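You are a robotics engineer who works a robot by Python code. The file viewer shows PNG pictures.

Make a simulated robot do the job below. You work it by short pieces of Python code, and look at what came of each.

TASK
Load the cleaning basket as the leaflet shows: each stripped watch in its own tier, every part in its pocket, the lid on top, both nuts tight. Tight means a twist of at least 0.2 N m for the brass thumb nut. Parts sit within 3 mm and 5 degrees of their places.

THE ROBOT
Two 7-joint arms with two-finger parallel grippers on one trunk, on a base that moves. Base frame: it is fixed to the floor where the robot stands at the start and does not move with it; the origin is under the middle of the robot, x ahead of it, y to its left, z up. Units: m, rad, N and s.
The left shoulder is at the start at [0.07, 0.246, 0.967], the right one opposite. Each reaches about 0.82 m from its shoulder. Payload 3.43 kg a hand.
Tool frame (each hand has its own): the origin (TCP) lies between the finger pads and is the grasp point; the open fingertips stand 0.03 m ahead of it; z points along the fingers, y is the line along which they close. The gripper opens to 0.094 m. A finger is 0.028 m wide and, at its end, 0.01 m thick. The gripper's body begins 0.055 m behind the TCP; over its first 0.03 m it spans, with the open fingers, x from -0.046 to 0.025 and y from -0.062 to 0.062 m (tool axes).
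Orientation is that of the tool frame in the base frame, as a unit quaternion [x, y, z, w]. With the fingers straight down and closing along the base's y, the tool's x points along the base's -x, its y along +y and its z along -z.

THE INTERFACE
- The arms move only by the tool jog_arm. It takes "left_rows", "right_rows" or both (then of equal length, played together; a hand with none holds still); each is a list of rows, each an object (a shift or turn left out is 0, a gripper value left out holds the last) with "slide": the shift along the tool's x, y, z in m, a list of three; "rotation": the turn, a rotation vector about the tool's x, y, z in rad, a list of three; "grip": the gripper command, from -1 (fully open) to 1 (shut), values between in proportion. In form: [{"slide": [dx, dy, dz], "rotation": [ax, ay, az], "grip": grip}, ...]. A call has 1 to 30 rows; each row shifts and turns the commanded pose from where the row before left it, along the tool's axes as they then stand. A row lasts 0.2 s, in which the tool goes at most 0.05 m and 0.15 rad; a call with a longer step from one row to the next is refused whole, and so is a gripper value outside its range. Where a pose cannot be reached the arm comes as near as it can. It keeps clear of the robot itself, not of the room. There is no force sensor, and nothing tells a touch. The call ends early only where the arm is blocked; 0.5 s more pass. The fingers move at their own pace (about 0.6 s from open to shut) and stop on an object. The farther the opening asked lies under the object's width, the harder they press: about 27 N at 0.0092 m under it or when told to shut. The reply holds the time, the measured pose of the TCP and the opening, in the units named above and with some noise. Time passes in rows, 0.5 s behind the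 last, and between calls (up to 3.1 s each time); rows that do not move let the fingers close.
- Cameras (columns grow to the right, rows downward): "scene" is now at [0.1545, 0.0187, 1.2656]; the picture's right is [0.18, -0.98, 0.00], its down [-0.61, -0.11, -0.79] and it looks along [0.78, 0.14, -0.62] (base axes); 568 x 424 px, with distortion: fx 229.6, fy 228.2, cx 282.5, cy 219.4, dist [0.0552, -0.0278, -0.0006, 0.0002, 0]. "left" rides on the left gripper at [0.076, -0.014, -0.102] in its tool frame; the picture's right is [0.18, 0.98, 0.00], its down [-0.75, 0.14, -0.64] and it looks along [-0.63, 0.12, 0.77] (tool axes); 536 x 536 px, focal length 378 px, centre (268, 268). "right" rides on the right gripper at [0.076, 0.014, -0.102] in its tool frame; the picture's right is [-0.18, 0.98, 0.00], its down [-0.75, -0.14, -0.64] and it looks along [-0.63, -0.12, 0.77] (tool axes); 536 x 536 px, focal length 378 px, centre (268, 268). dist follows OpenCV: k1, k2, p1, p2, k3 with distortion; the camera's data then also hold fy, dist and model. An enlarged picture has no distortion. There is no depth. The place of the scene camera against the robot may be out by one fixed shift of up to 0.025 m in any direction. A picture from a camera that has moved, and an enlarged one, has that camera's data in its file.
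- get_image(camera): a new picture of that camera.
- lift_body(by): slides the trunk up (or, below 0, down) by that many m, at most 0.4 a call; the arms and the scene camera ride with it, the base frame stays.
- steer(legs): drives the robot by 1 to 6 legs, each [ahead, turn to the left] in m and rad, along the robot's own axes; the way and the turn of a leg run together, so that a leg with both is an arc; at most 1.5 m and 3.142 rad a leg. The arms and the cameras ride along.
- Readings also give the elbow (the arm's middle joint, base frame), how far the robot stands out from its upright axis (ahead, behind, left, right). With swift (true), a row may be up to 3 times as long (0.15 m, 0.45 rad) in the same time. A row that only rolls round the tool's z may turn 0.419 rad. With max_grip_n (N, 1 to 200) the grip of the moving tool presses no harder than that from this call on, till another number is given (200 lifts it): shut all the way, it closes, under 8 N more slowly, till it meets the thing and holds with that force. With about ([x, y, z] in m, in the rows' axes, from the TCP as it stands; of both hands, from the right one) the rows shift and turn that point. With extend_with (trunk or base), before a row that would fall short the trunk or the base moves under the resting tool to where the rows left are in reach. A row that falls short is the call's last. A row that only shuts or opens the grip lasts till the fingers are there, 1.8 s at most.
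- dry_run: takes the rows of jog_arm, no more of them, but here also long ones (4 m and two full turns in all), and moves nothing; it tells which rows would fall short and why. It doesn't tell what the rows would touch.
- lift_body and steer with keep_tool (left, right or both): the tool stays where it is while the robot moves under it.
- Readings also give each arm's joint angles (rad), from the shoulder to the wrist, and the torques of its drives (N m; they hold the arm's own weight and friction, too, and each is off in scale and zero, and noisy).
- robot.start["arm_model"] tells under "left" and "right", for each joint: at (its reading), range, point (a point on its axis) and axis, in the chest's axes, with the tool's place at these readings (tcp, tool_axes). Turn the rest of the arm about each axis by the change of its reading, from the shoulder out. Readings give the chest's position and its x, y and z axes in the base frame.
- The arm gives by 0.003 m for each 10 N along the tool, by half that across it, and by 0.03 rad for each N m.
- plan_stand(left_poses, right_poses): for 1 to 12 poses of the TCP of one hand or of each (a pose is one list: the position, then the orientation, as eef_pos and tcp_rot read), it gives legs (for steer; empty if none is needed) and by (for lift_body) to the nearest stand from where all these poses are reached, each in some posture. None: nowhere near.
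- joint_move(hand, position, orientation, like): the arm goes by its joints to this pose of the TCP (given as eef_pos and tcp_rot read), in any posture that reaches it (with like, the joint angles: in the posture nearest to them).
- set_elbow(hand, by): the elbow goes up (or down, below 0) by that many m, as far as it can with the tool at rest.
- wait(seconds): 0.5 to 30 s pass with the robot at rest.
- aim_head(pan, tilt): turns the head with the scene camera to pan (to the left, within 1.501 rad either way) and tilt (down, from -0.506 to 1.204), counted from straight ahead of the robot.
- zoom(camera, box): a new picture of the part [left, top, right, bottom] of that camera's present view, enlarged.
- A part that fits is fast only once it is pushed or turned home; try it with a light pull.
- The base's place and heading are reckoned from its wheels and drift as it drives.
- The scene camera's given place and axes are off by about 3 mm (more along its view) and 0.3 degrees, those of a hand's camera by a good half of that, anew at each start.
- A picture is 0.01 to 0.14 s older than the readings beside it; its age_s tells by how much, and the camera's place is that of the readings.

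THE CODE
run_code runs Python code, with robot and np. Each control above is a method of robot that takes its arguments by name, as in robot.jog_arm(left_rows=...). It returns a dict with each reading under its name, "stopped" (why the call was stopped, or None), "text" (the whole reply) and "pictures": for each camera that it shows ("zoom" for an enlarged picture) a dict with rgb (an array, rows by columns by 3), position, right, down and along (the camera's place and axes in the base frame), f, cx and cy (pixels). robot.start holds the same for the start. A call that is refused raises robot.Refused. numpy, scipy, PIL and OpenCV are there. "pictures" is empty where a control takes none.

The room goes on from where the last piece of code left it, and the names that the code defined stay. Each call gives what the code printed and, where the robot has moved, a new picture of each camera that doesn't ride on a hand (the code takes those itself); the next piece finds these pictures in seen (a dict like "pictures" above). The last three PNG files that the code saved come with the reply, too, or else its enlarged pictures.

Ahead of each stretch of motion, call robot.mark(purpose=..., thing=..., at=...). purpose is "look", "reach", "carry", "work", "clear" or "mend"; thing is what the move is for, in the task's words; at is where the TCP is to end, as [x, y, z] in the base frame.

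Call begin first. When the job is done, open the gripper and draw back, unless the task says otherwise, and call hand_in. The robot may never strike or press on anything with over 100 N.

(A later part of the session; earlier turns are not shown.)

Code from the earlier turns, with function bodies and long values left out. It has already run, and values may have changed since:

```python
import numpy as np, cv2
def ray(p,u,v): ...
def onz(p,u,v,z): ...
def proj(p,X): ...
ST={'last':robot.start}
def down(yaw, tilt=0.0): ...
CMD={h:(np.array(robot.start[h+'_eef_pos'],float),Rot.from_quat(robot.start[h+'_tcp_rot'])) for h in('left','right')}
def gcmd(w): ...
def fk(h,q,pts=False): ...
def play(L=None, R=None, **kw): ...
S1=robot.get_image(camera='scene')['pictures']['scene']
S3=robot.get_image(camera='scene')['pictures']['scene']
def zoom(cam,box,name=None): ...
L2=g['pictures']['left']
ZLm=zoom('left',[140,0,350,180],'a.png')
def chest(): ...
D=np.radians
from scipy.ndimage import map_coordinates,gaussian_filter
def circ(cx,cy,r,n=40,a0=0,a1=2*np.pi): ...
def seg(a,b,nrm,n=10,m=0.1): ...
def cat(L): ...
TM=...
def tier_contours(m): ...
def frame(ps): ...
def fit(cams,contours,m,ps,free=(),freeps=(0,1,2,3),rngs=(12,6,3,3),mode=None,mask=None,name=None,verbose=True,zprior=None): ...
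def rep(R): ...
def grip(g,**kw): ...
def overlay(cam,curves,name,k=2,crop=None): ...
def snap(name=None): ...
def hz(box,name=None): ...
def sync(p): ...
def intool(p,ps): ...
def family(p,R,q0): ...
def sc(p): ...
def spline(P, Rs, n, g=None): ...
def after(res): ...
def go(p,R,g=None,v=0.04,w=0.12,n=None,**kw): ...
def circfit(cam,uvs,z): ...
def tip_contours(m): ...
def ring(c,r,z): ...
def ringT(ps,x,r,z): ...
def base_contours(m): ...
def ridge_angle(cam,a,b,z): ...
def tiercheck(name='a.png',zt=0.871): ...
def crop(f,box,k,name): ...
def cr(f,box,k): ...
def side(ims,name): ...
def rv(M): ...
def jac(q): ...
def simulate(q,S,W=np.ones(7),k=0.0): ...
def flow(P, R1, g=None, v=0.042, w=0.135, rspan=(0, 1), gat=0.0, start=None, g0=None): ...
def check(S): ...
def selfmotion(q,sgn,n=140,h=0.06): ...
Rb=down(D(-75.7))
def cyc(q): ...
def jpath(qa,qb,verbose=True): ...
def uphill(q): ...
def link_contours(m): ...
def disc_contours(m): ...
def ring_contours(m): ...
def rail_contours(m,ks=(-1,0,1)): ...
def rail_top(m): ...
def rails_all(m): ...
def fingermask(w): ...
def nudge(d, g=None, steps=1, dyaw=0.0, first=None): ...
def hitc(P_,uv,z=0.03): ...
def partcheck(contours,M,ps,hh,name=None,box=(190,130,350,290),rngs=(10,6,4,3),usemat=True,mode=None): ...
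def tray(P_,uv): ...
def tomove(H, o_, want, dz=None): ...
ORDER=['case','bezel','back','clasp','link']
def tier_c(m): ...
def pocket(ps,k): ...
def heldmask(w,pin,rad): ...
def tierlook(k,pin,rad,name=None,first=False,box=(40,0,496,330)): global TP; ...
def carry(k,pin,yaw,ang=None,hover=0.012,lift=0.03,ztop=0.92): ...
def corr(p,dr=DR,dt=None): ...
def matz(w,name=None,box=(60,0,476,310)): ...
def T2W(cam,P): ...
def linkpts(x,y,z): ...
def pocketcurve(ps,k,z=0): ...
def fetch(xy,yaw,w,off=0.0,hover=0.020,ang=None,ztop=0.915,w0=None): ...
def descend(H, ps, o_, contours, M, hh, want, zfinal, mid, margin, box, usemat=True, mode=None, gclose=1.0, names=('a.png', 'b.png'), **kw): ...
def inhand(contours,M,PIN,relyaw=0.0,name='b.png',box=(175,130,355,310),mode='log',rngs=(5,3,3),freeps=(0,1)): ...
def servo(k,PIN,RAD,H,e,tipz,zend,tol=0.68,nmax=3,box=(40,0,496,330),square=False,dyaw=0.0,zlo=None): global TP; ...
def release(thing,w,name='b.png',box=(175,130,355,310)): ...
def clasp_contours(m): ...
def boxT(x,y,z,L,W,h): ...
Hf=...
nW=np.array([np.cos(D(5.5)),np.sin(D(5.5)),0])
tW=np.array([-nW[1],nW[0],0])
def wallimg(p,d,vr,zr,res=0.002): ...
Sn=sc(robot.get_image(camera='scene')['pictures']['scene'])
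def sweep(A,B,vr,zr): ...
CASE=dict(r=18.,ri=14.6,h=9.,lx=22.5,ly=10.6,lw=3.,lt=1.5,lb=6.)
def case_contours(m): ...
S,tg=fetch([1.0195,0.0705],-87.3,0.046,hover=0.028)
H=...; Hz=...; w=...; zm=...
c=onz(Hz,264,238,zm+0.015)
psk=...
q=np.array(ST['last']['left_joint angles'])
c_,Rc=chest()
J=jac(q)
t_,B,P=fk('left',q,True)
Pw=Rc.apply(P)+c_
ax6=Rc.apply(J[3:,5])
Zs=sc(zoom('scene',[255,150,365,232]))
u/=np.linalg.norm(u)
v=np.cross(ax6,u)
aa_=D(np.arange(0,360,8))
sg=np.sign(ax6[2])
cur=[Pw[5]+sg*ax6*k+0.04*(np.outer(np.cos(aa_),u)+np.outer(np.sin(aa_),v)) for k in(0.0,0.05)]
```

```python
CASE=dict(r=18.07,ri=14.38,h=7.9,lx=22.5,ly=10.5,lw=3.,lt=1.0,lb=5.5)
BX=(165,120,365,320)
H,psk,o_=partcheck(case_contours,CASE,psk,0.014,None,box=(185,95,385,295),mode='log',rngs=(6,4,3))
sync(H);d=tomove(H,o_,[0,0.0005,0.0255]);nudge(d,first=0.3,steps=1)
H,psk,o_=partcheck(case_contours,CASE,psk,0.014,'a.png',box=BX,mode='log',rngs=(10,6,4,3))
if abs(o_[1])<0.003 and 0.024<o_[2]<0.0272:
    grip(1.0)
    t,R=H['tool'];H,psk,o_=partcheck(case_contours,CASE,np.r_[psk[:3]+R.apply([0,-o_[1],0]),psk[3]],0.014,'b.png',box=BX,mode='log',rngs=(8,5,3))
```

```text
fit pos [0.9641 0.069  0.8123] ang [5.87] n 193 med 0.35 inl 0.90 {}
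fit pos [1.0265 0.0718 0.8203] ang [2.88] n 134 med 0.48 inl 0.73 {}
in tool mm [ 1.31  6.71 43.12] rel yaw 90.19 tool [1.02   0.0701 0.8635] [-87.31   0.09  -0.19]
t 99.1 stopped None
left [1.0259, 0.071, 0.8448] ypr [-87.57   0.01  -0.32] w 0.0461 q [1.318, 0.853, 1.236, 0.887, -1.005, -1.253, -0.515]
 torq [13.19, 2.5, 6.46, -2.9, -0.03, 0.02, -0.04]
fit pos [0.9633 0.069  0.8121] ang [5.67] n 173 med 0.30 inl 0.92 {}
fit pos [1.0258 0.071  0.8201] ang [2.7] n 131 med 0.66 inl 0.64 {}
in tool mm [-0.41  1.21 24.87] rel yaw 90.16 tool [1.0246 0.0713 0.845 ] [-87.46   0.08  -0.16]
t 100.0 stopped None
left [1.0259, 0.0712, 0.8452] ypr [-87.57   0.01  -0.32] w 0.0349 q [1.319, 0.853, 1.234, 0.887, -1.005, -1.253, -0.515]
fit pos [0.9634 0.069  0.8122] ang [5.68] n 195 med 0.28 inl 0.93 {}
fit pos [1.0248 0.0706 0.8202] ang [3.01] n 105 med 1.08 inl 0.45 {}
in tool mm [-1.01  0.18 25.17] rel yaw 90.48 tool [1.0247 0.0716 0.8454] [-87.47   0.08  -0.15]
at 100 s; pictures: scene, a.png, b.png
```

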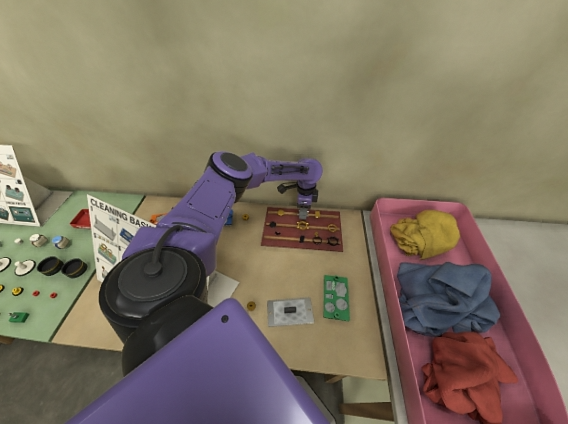

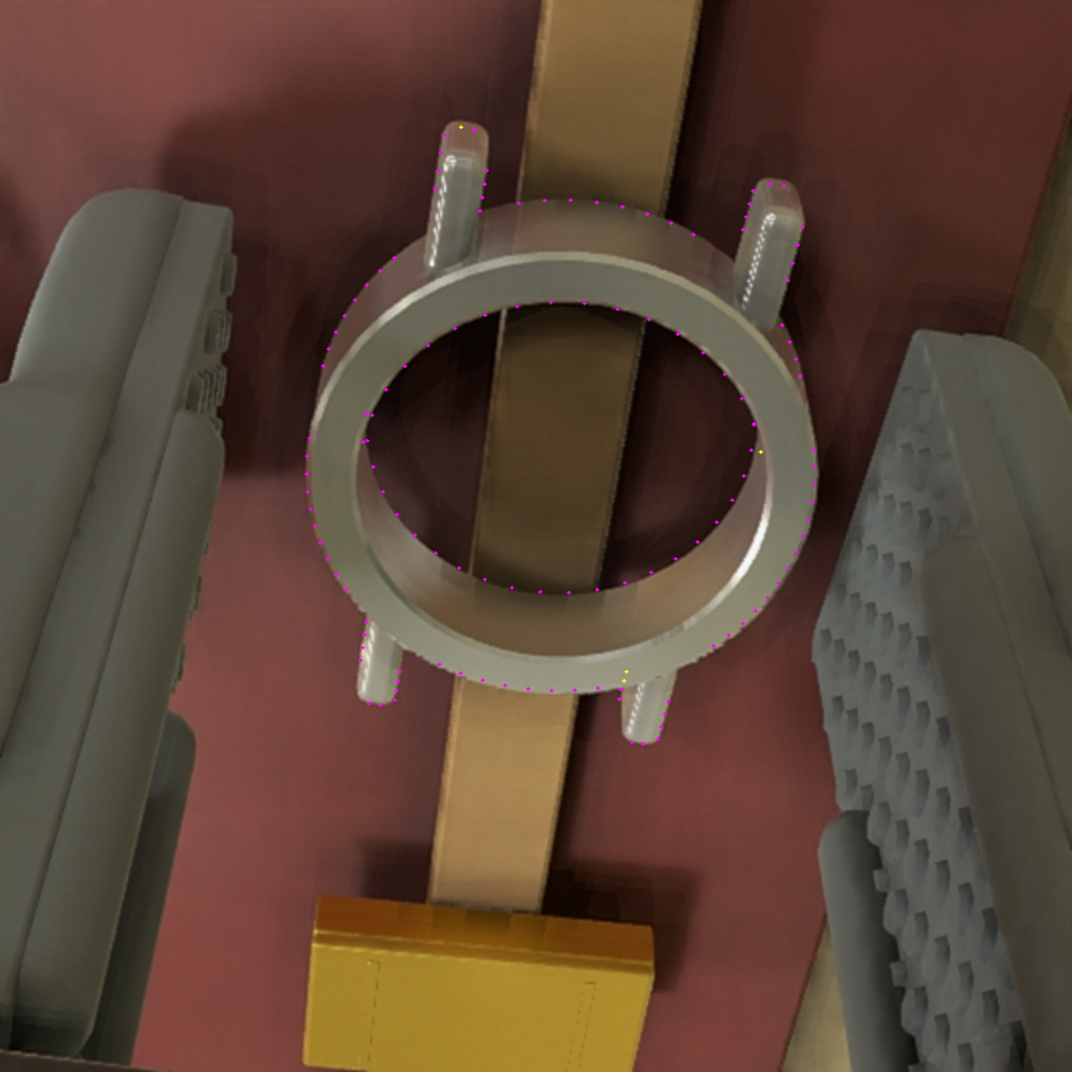

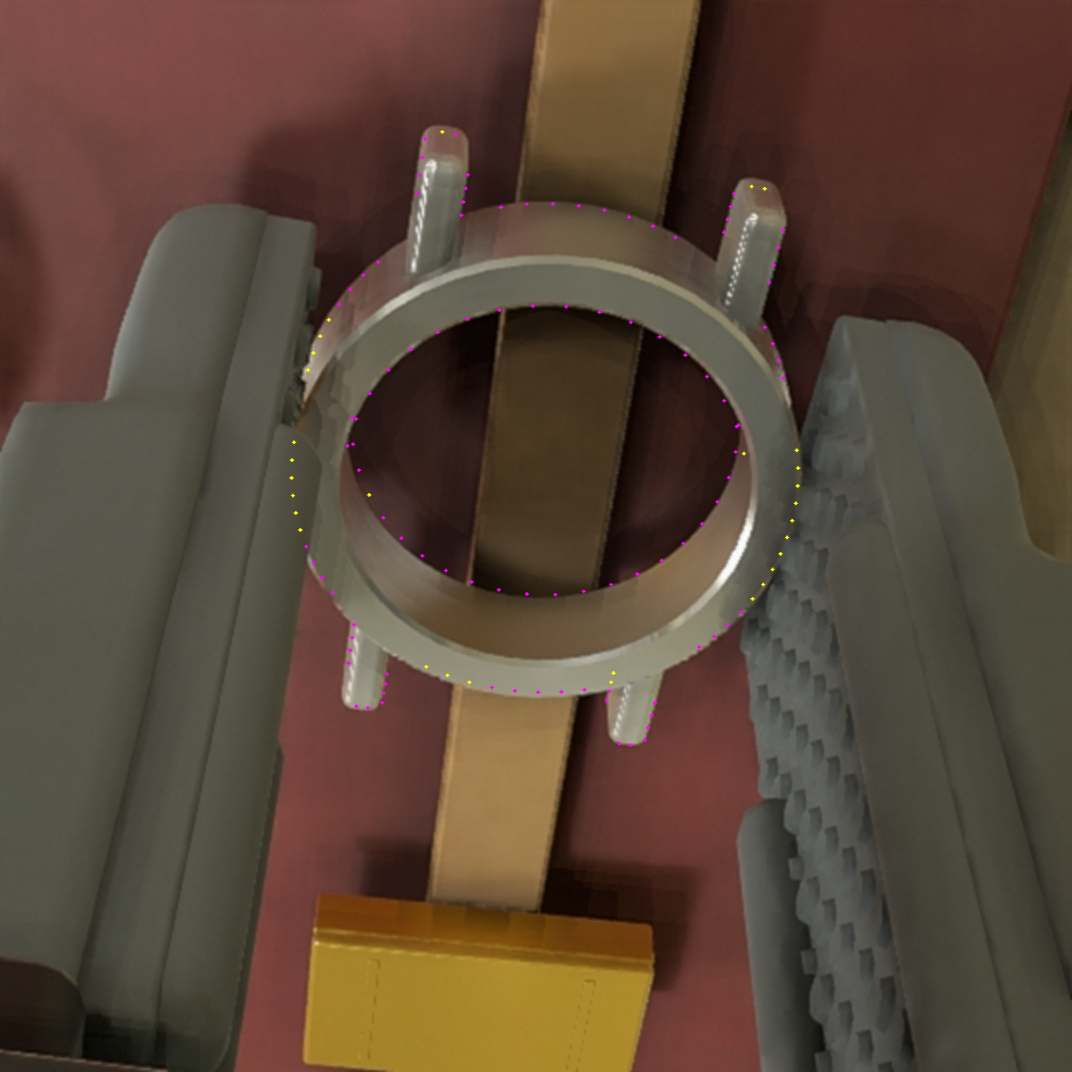

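```python
Hz=hz(BX);pk2,m=fit([Hz],case_contours,dict(CASE,r=18.03),psk,free=['ri','h','lt','lb'],rngs=(5,4,3),mode='log',mask=fingermask(0.035));print(intool(Hz,pk2)[0])
CASE=m;PIN=intool(Hz,pk2)[0];RAD=(0.023,0.018,0.008);rel=np.degrees(pk2[3])-rep(H['tool'][1])[0]
sync(H);S,tg=carry('case',PIN,14.45-rel,hover=0.018)
if check(S):
    robot.mark(purpose='carry',thing='silver case',at=[float(tg[0]),float(tg[1]),0.850])
    after(play(S))
    H,ps,e,tipz=tierlook('case',PIN,RAD,'a.png');TP=ps
    inhand(case_contours,CASE,PIN,rel,box=BX,freeps=(0,1,3))
```

```text
fit pos [1.0245 0.0716 0.8223] ang [2.9] n 117 med 0.36 inl 0.82 {'ri': np.float64(14.31), 'h': np.float64(8.09), 'lt': np.float64(1.5), 'lb': np.float64(6.5)}
[ 0.     -0.0001  0.0231]
sim q [ 1.491  1.666  0.975  1.162 -0.948 -1.129 -0.965] min clear 0.117 elbow [0.668 0.428 1.238] rows 14
every row is in reach
t 103.5 stopped None
left [0.9513, 0.4427, 0.8632] ypr [-76.03  -0.23  -0.11] w 0.0349 q [1.531, 1.663, 0.934, 1.15, -0.939, -1.133, -0.976]
 torq [3.54, 0.44, 7.4, -3.26, 0.01, -0.02, 0.02] elbow [0.6674, 0.4277, 1.2359] leaflet clear [0.23 0.18 0.12 0.12 0.22 0.21]
fit pos [0.9411 0.4149 0.816 ] ang [14.51] n 62 med 0.15 inl 0.98 {}
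pocket-part xy mm [ 0.38 -0.45] tips over tier 19.00 tier-tool yaw 90.55 tilt [-0.26 -0.08]
fit pos [0.949  0.4433 0.842 ] ang [14.27] n 105 med 0.37 inl 0.86 {}
in hand [-0.   -0.09 23.05] rel yaw 90.31
at 104 s; pictures: scene, a.png, b.png
```

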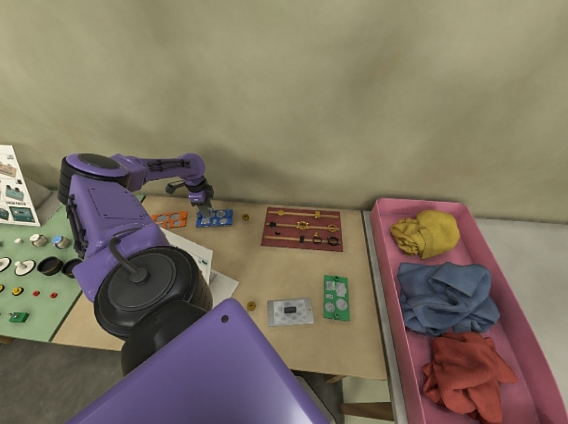

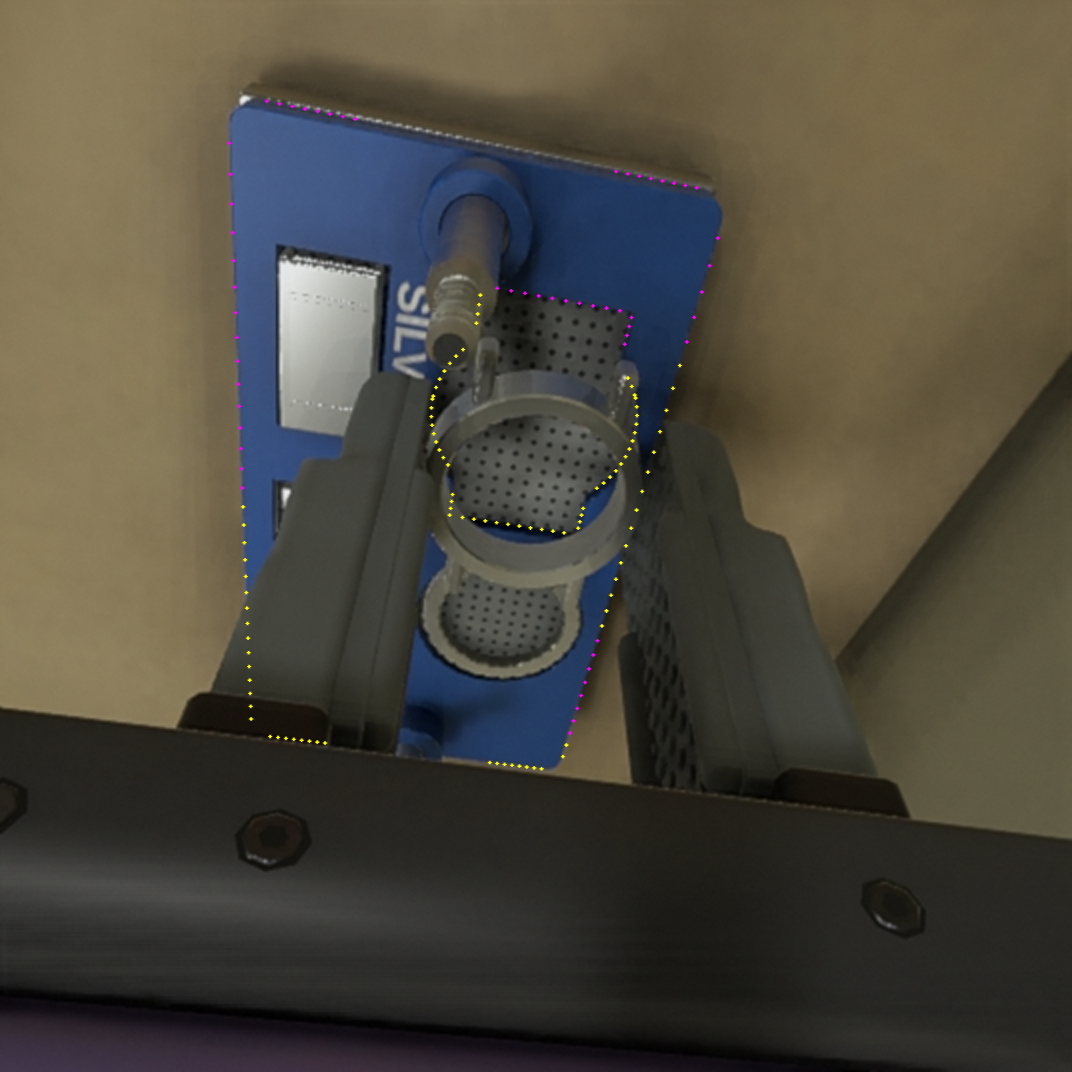

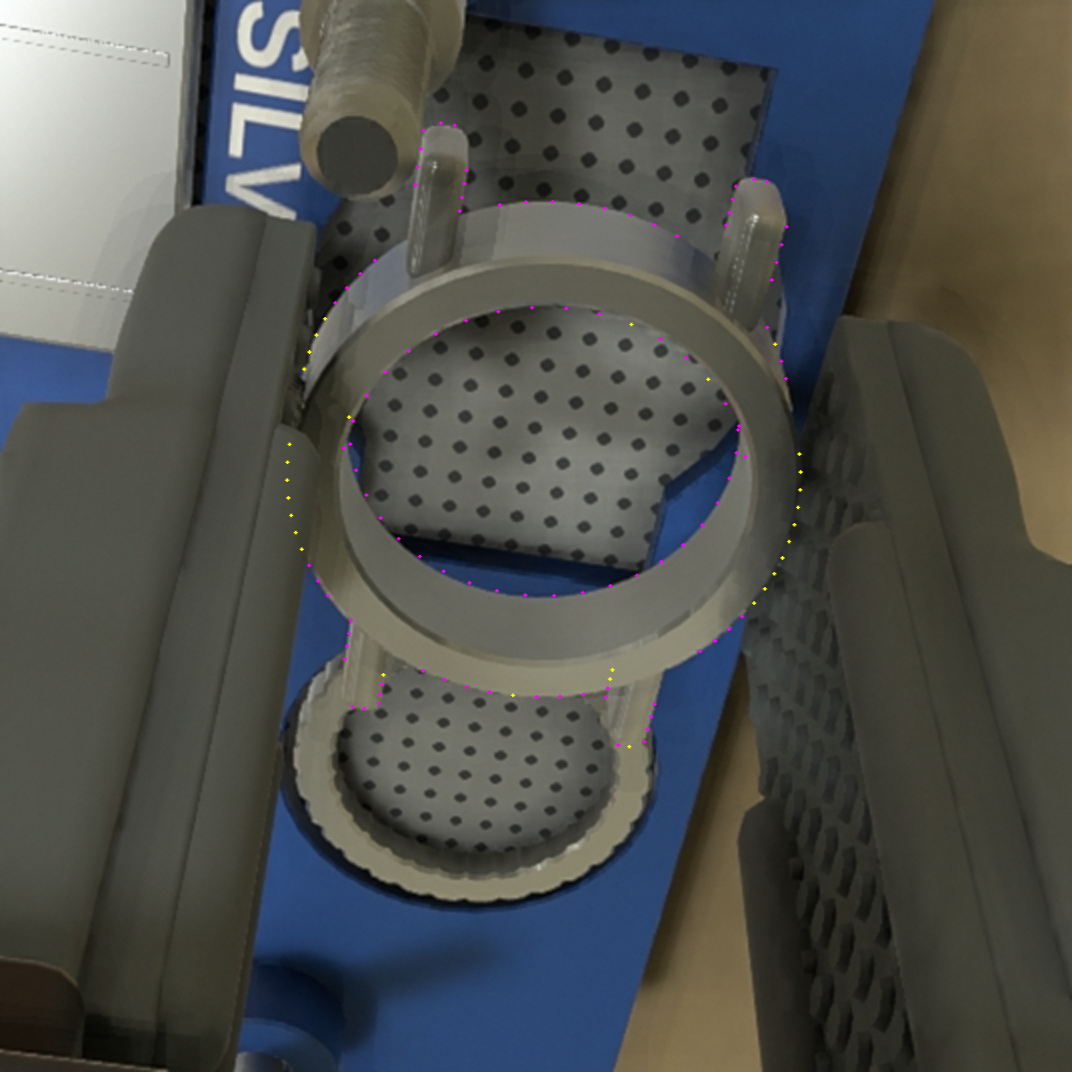

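```python
PIN=np.array([-0.0004,0.0,0.0238])
H,ps,e,tipz=tierlook('case',PIN,RAD)
H,ps,e,tipz,ok=servo('case',PIN,RAD,H,e,tipz,0.0039,tol=0.65)
Hf=hz(BX);overlay(Hf,[pocketcurve(ps,'case')],'a.png')
if ok: Hf=release('silver case',0.041,box=BX)
```

```text
fit pos [0.9411 0.4149 0.816 ] ang [14.52] n 62 med 0.16 inl 0.98 {}
pocket-part xy mm [ 0.2  -0.05] tips over tier 19.02 tier-tool yaw 90.56 tilt [-0.26 -0.08]
t 104.5 stopped None
left [0.9509, 0.4445, 0.8495] ypr [-76.03  -0.23  -0.11] w 0.0349 q [1.506, 1.613, 0.878, 1.107, -0.874, -1.066, -1.031]
 torq [3.68, 0.98, 6.43, -4.27, 0.03, 0.09, 0.0]
fit pos [0.9415 0.4146 0.8156] ang [14.71] n 50 med 0.07 inl 1.00 {}
pocket-part xy mm [-0.16 -0.61] tips over tier 3.87 tier-tool yaw 90.57 tilt [-0.19 -0.06]
in tool [-0.51 -0.29 10.07]
t 105.3 stopped None
left [0.951, 0.4445, 0.8493] ypr [-76.03  -0.23  -0.11] w 0.0409 q [1.504, 1.613, 0.876, 1.105, -0.873, -1.065, -1.033]
at 105 s; pictures: scene, a.png, b.png
```

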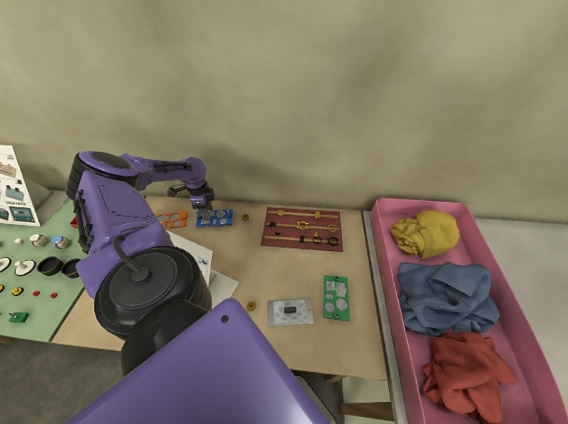

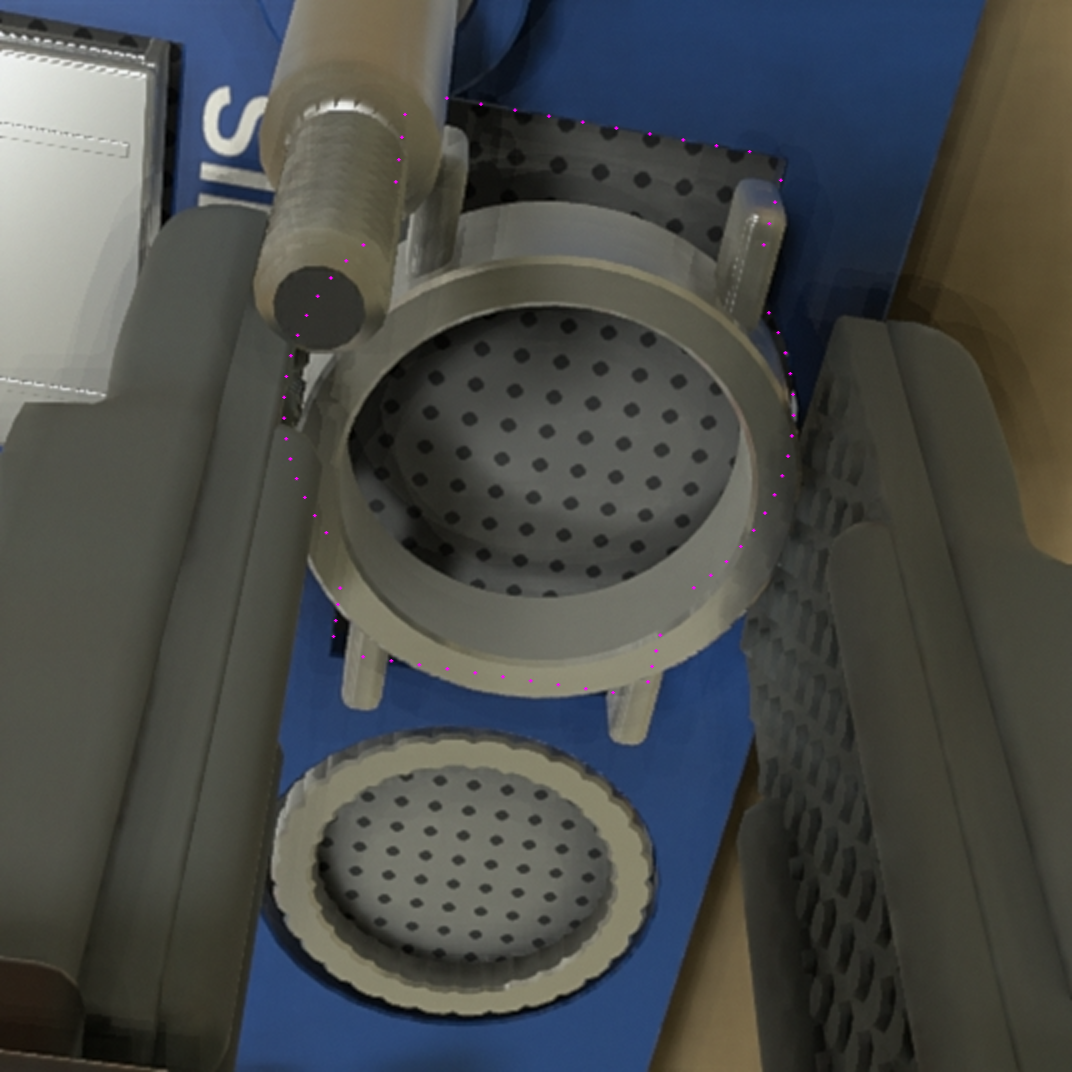

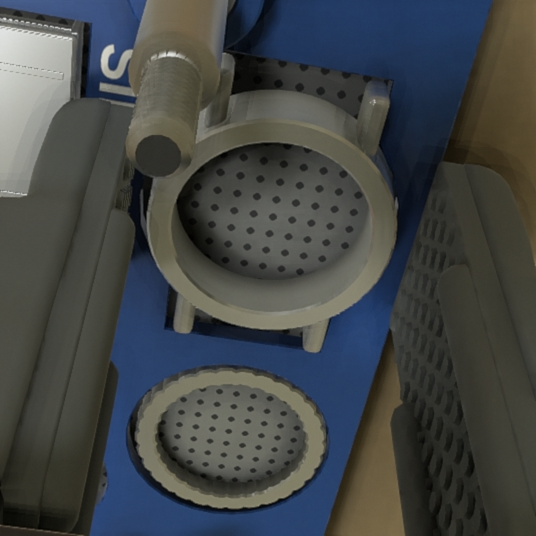

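```python
FILLED=list(ORDER)
def seated(k,contours,M,ps,top,box,mode='log',name=None,freeps=(0,1,2,3),dth=0.0,rngs=(8,5,3,3)):
    Hz=hz(box);pk=pocket(ps,k)+[0,0,top];w=ST['last']['left_width']
    p2,_=fit([Hz],contours,M,np.r_[pk,ps[3]+dth],freeps=(0,1,3),rngs=rngs,mode=mode,mask=fingermask(w),verbose=False)
    p2,_=fit([Hz],contours,M,np.r_[p2,0,0],freeps=freeps,rngs=(3,3),mode=mode,mask=fingermask(w),name=name)
    o,Ro=frame(ps);print(k,'offset in tier mm',(Ro.T@(p2[:3]-pocket(ps,k))*1000).round(2),'turn %.1f'%np.degrees(p2[3]-ps[3]-dth),'tilt',np.degrees(p2[4:]).round(1))
seated('case',case_contours,CASE,ps,0.0065,BX,name='a.png',freeps=range(6))
Hw=hz((40,0,496,330),'b.png')
zoom('scene',[168,185,262,255],'c.png');
```

```text
fit pos [0.9498 0.4433 0.8218] ang [14.39  0.01  2.4 ] n 126 med 0.30 inl 0.81 {}
case offset in tier mm [-0.67  0.3   6.24] turn -0.3 tilt [0.  2.4]
at 105 s; pictures: a.png, b.png, c.png
```

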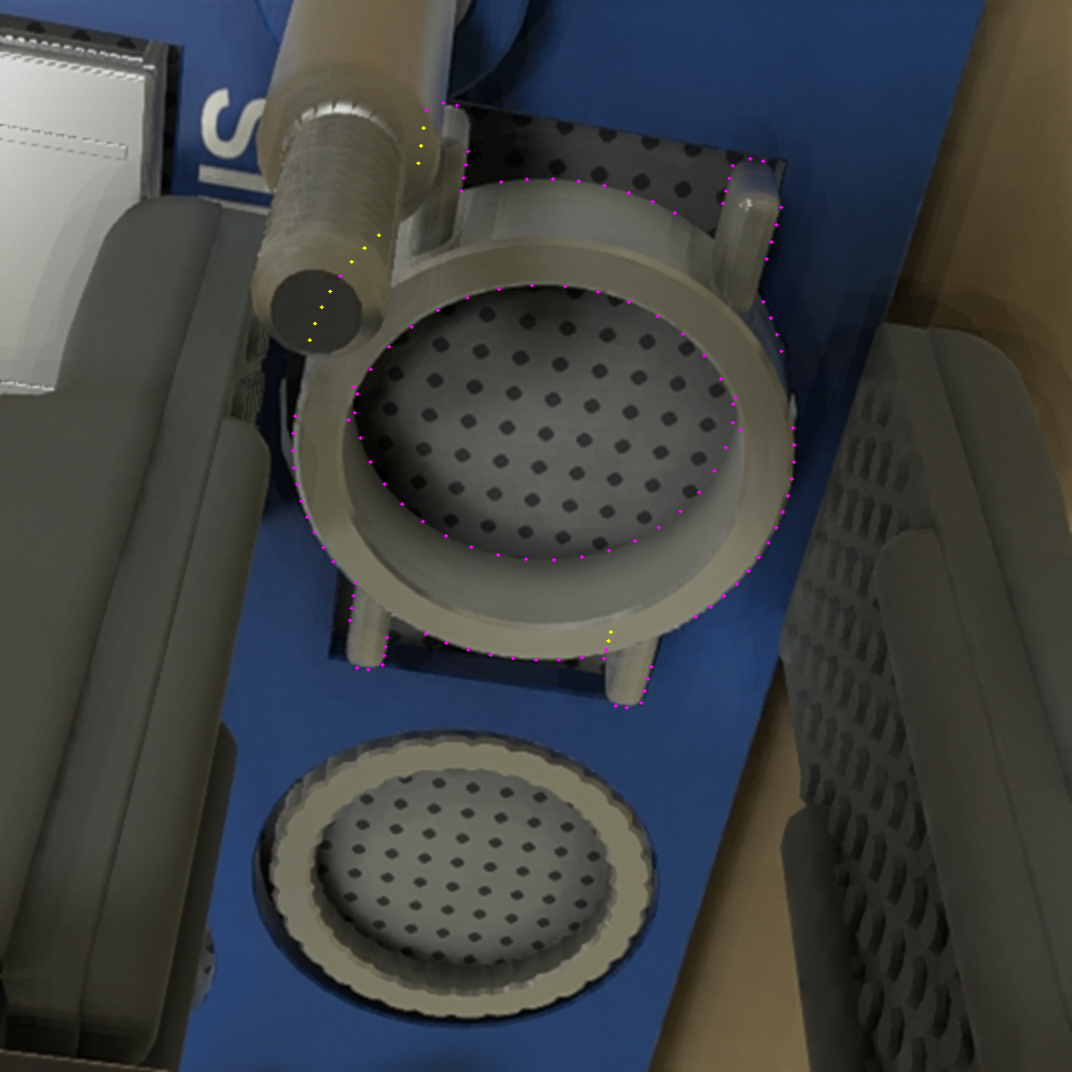

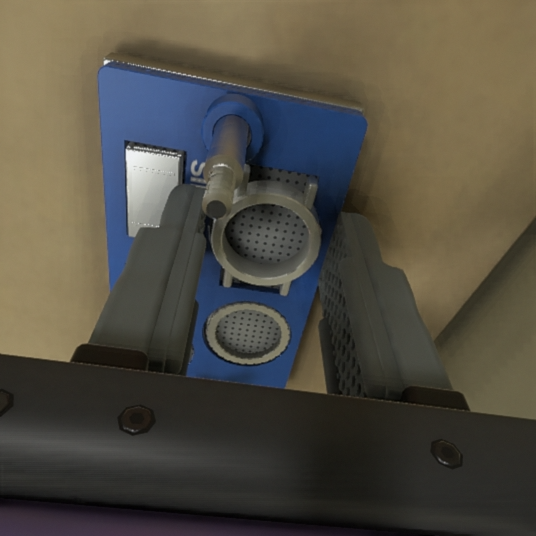

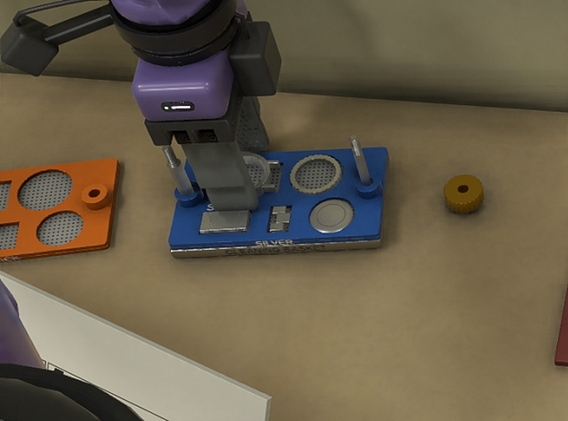

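```python
FILLED=[]
ZT=0.8058
gp=np.array([0.7154,-0.0751,ZT,D(-86.5)])
sync(Hf);p0,Ra=CMD['left'];R1=down(gp[3]-np.pi/2);tg=np.r_[gp[:2],ZT+0.03+0.022]
S=flow([np.r_[p0[:2],0.895],[p0[0]-0.008,p0[1]-0.025,0.915],[0.87,0.2,0.92],[0.73,-0.045,0.895],tg+[0,0,0.008],tg],(R1,D(-100.5)),g=gcmd(0.092),rspan=(0.12,0.95),gat=0.2)
print(check(S));q=simulate(ST['last']['left_joint angles'],S)[0]
# and back
S2=flow([tg+[0,0,0.03],[0.74,-0.02,0.91],[0.87,0.22,0.93],[0.9415,0.4145,0.915]],(Rb,D(100.8)),start=(tg,R1),rspan=(0.05,0.9));print(simulate(q,S2))
```

```text
sim q [ 1.393  0.807  1.154  1.925 -1.536 -1.313 -0.83 ] min clear 0.117 elbow [0.78  0.215 1.204] rows 19
every row is in reach
True
(array([ 1.619,  1.814,  1.099,  1.377, -1.112, -1.36 , -0.726]), np.float64(0.124), array([0.636, 0.45 , 1.239]))
at 105 s; pictures: scene
```

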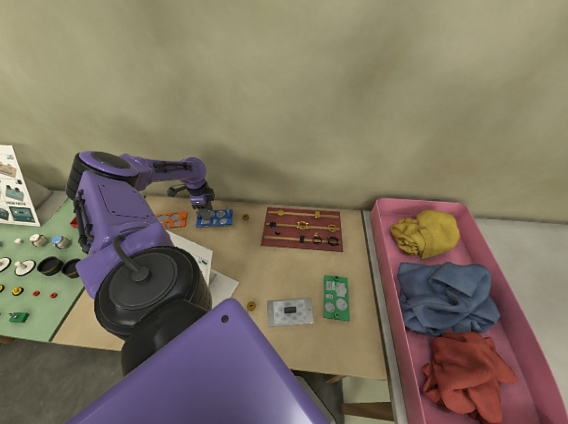

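```python
robot.mark(purpose='reach',thing='green tier',at=[0.7154,-0.0751,0.8316])
after(play(S))
def tierpose(ps,name=None,rngs=(16,10,6),box=(120,0,440,320),tilt=False):
    H=snap();Hz=hz(box);mk=fingermask(ST['last']['left_width'])
    ps,_=fit([Hz],tier_contours,TM,ps[:4],freeps=(0,1,3),rngs=rngs,mask=mk,verbose=False)
    ps,_=fit([Hz],tier_contours,TM,np.r_[ps,0,0] if tilt else ps,freeps=range(6 if tilt else 4),rngs=(4,3,3),mask=mk,name=name)
    o_,R_=intool(Hz,ps);print('in tool',(o_*1000).round(2),R_.as_euler('xyz',degrees=True).round(2),'tool',H['tool'][0],rep(H['tool'][1]));return H,ps,o_
H,gp,o_=tierpose(gp,'a.png')
```

```text
t 109.8 stopped None
left [0.7168, -0.0772, 0.8561] ypr [-176.56   -0.11   -0.23] w 0.0926 q [1.354, 0.812, 1.199, 1.915, -1.538, -1.344, -0.833]
 torq [10.62, 0.42, 8.75, 2.74, 0.14, -0.11, -0.04] elbow [0.7779, 0.2193, 1.1968] leaflet clear [0.21 0.16 0.17 0.19 0.34 0.35]
fit pos [ 0.7157 -0.0742  0.8063] ang [-86.54] n 345 med 0.41 inl 0.88 {}
in tool [-1.13 -1.74 50.9 ] [-179.96   -0.17 -179.91] tool [ 0.717  -0.0759  0.8572] [-176.46   -0.17   -0.04]
at 110 s; pictures: scene, a.png
```

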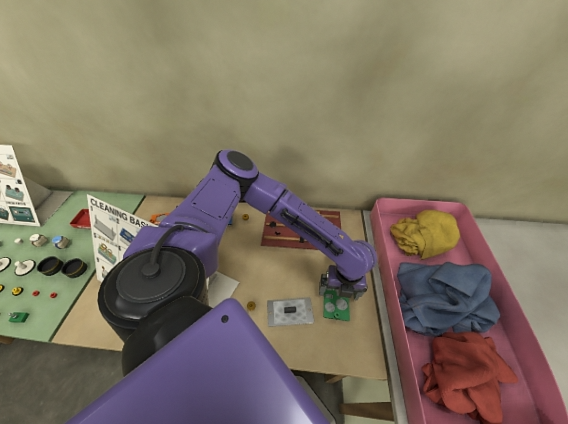

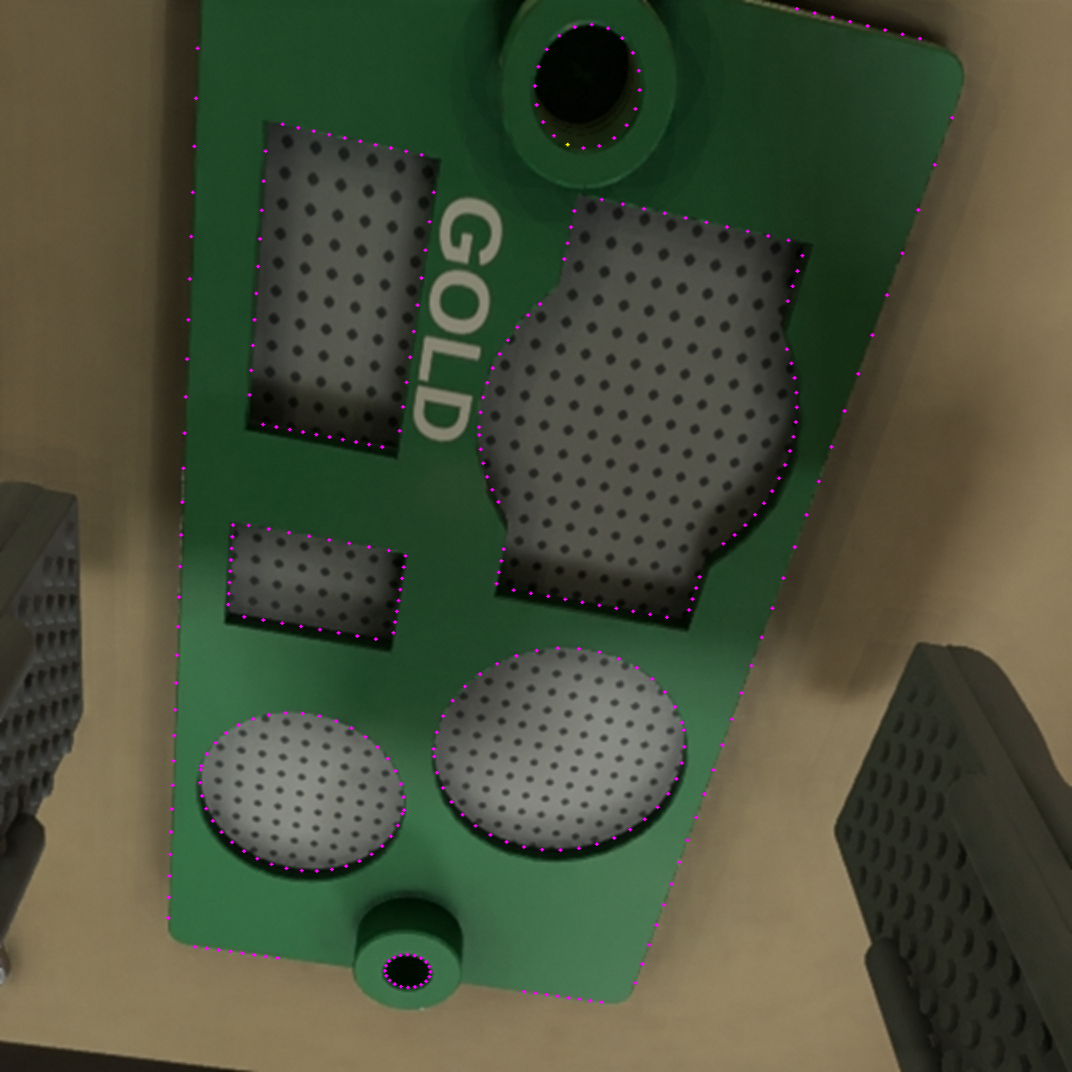

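```python
o,Ro=frame(TP);hc=o+Ro@[-.059,0,0];o_r,d_r=ray(Hf,158,155);k=((hc-o_r)[:2]@d_r[:2])/(d_r[:2]@d_r[:2]);print('tip',o_r+k*d_r,hc, 'above tier',(o_r+k*d_r)[2]-TP[2])
sync(H);nudge(tomove(H,o_,[0,0,0.026]),first=0.5,steps=1,g=gcmd(0.087))
H,gp,o_=tierpose(gp,None,rngs=(10,6))
if abs(o_[1])<0.003 and o_[2]<0.0275:
    grip(1.0)
    H,gp,o_=tierpose(np.r_[gp[:3]+H['tool'][1].apply([0,-o_[1],0]),gp[3]],'a.png',rngs=(8,5),tilt=True)
    TIN=o_
```

```text
tip [0.926  0.4715 0.8683] [0.9266 0.4716 0.8156] above tier 0.05275417778892988
t 110.7 stopped None
left [0.7178, -0.0743, 0.8318] ypr [-176.56   -0.1    -0.35] w 0.0872 q [1.314, 0.782, 1.175, 1.862, -1.588, -1.286, -0.85]
 torq [10.84, 1.13, 8.18, 3.18, -0.01, 0.05, -0.01]
fit pos [ 0.7164 -0.074   0.8061] ang [-86.48] n 300 med 0.32 inl 0.90 {}
in tool [-0.55 -0.29 25.61] [-179.69   -0.17 -179.96] tool [ 0.717  -0.0743  0.8317] [-176.44   -0.17   -0.31]
t 111.6 stopped None
left [0.7178, -0.0742, 0.8318] ypr [-176.56   -0.11   -0.23] w 0.0757 q [1.314, 0.782, 1.173, 1.864, -1.59, -1.285, -0.85]
fit pos [ 0.7164 -0.074   0.8061] ang [-86.49   0.06  -0.05] n 287 med 0.27 inl 0.92 {}
in tool [-0.46 -0.13 25.59] [-179.66   -0.1  -179.95] tool [ 0.717  -0.0742  0.8316] [-176.44   -0.15   -0.28]
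at 112 s; pictures: scene, a.png
```

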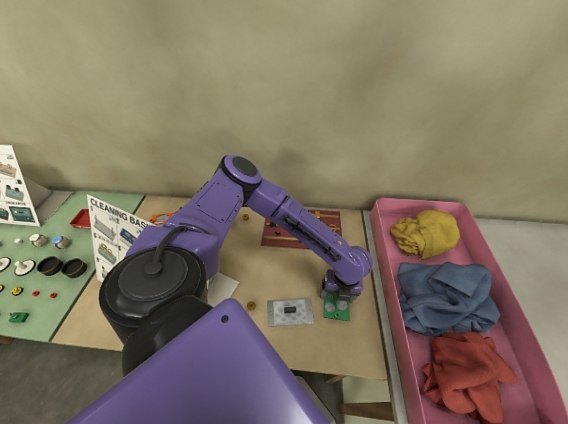

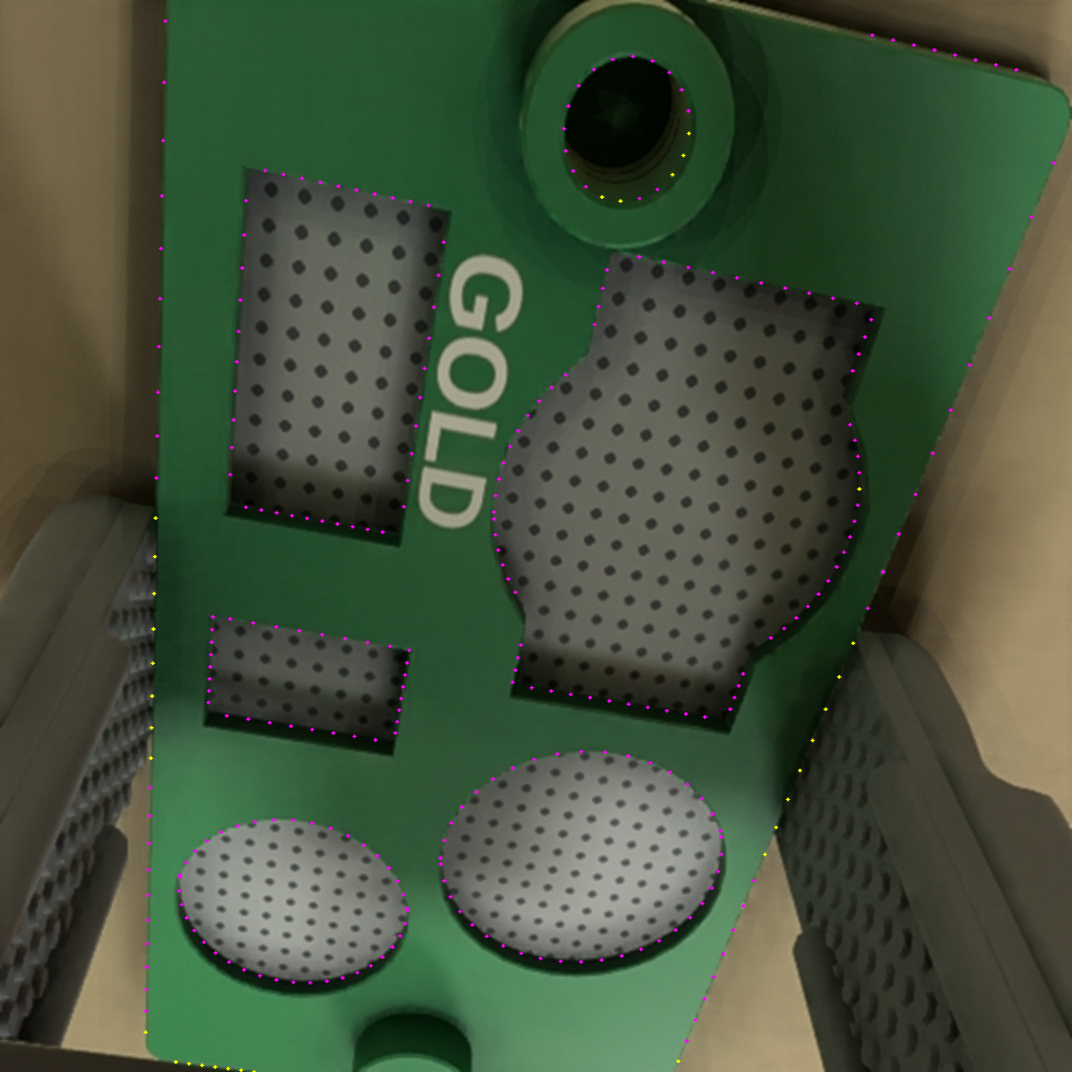

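```python
ZTIP=0.8685;BP=np.array([0.9413,0.4146,D(14.42)])
def tiercheck(name='a.png',zt=None):
    H=snap();print('tool',H['tool'][0],rep(H['tool'][1]));t,R=H['tool']
    Hh=hz([255,0,355,100]);Hz=hz([120,0,440,320])
    ps,m=fit([Hz],tier_contours,TM,np.r_[t+R.apply(TIN),D(rep(R)[0]+90),0,0],freeps=range(6),rngs=(6,4,3,3),mask=fingermask(0.0757))
    o_,R_=intool(Hz,ps);print('in tool',(o_*1000).round(2),R_.as_euler('xyz',degrees=True).round(2))
    o,Ro=frame(ps);hc=o+Ro@[-.059,0,0];zt=ZTIP if zt is None else zt;print('bottom over tips %.1f'%((ps[2]-0.0052-zt)*1000))
    overlay(Hh,[ringT(ps,-59,5,8.4),ring(hc,0.002,zt),ring(hc,0.0029,zt-0.0008)],name)
    return H,Hh,ps,hc
sync(H);p0,Ra=CMD['left'];R1=down(BP[2]-np.pi/2);tg=np.r_[BP[:2],ZTIP+0.0308+0.009]-R1.apply([TIN[0],TIN[1],0])
S=flow([p0+[0,0,0.03],[0.74,-0.025,0.90],[0.86,0.21,0.925],[tg[0]-0.008,tg[1]-0.025,0.922],tg],(R1,D(100.86)),rspan=(0.06,0.9))
if check(S):
    robot.mark(purpose='carry',thing='green tier',at=[float(tg[0]),float(tg[1]),0.8555])
    after(play(S))
    H,Hh,ps,hc=tiercheck()
    Zb7=zoom('scene',[168,175,262,245],'b.png')
    b1,_=fit([sc(Zb7)],tier_contours,TM,ps[:4],freeps=(0,1,3),rngs=(8,6,4,3))
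```

```text
sim q [ 1.56   1.798  1.115  1.368 -1.099 -1.315 -0.745] min clear 0.125 elbow [0.64  0.448 1.243] rows 18
every row is in reach
t 115.8 stopped None
left [0.9406, 0.4138, 0.9102] ypr [-75.62  -0.04   0.32] w 0.0757 q [1.593, 1.812, 1.096, 1.384, -1.119, -1.323, -0.731]
 torq [3.31, -0.75, 9.11, -1.65, 0.09, 0.04, -0.02] elbow [0.6373, 0.4501, 1.2379] leaflet clear [0.24 0.19 0.13 0.12 0.22 0.19]
tool [0.9394 0.414  0.9101] [-75.59  -0.01   0.41]
fit pos [0.9397 0.4134 0.8841] ang [14.33  0.75 -0.  ] n 293 med 0.36 inl 0.84 {}
in tool [-0.68 -0.07 25.96] [-179.66   -0.   -179.93]
bottom over tips 10.4
fit pos [0.9389 0.4132 0.8841] ang [14.16] n 277 med 0.29 inl 0.88 {}
at 116 s; pictures: scene, a.png, b.png
```

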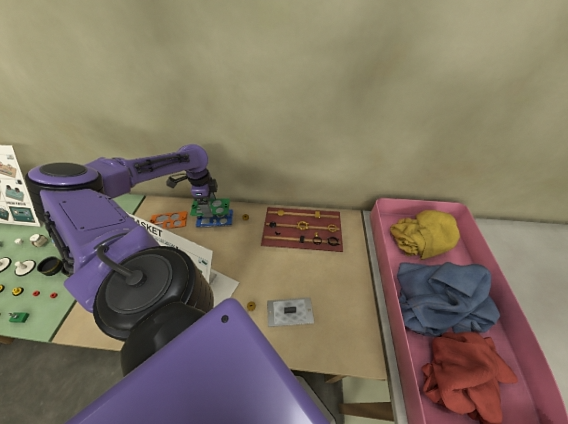

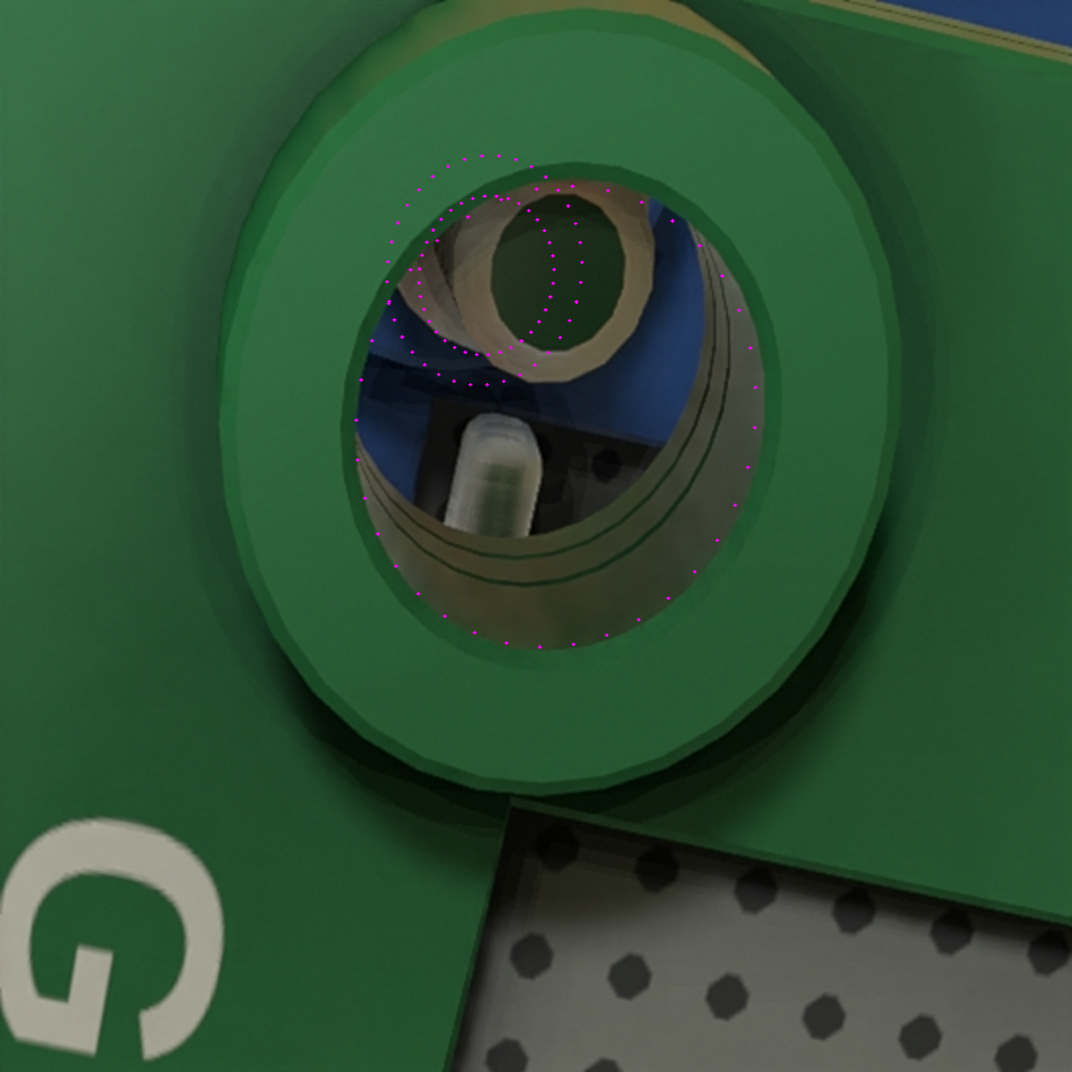

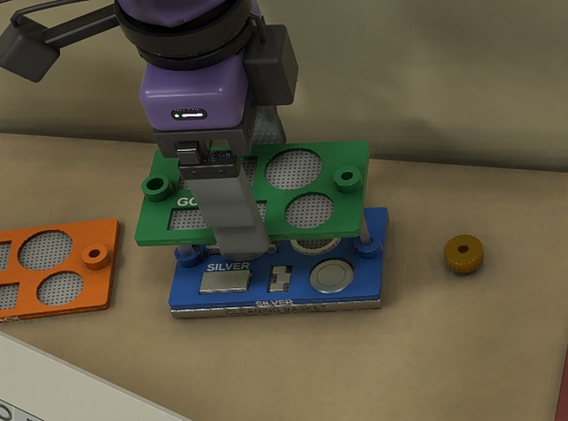

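```python
def tipfit(Hh,hc,guess=None,rngs=(40,20,8,4)):
    c=np.r_[hc[:2],ZTIP] if guess is None else onz(Hh,*guess,ZTIP)
    p,_=fit([Hh],lambda m:[circ(0,0,2.0,36)+(0,0,0)],{},np.r_[c,0],freeps=(0,1),rngs=rngs,mode='log');e=p[:3]-hc;e[2]=0
    print('tip-hole mm',(e[:2]*1000).round(2),'tool',(Hh['tool'][1].inv().apply(e)[:2]*1000).round(2));return e,p
e,_=tipfit(Hh,hc,(278,136),rngs=(8,4))
sync(H);nudge(np.r_[e[:2],-0.0082],first=0.5,steps=1,dyaw=D(0.15))
H,Hh,ps,hc=tiercheck();e,_=tipfit(Hh,hc,rngs=(16,8,4))
b1,_=fit([sc(zoom('scene',[168,175,262,245]))],tier_contours,TM,ps[:4],freeps=(0,1,3),rngs=(8,6,4,3))
```

```text
fit pos [0.927  0.4715 0.8685] ang [0.] n 38 med 0.53 inl 0.97 {}
tip-hole mm [1.88 0.96] tool [0.46 2.06]
t 116.9 stopped None
left [0.9429, 0.4155, 0.8992] ypr [-75.62  -0.04   0.32] w 0.0757 q [1.59, 1.785, 1.065, 1.353, -1.107, -1.285, -0.757]
 torq [3.17, -0.67, 8.73, -2.15, 0.09, 0.05, -0.03]
tool [0.9421 0.4149 0.9003] [-75.57  -0.03   0.38]
fit pos [0.9424 0.4143 0.8744] ang [14.37  0.71  0.  ] n 294 med 0.37 inl 0.83 {}
in tool [-0.65 -0.07 25.92] [-179.67   -0.03 -179.94]
bottom over tips 0.7
fit pos [0.9278 0.4713 0.8685] ang [0.] n 24 med 1.17 inl 0.50 {}
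tip-hole mm [ 0.1  -0.17] tool [-0.19  0.05]
fit pos [0.9416 0.414  0.8744] ang [14.21] n 275 med 0.31 inl 0.85 {}
at 117 s; pictures: scene, a.png
```

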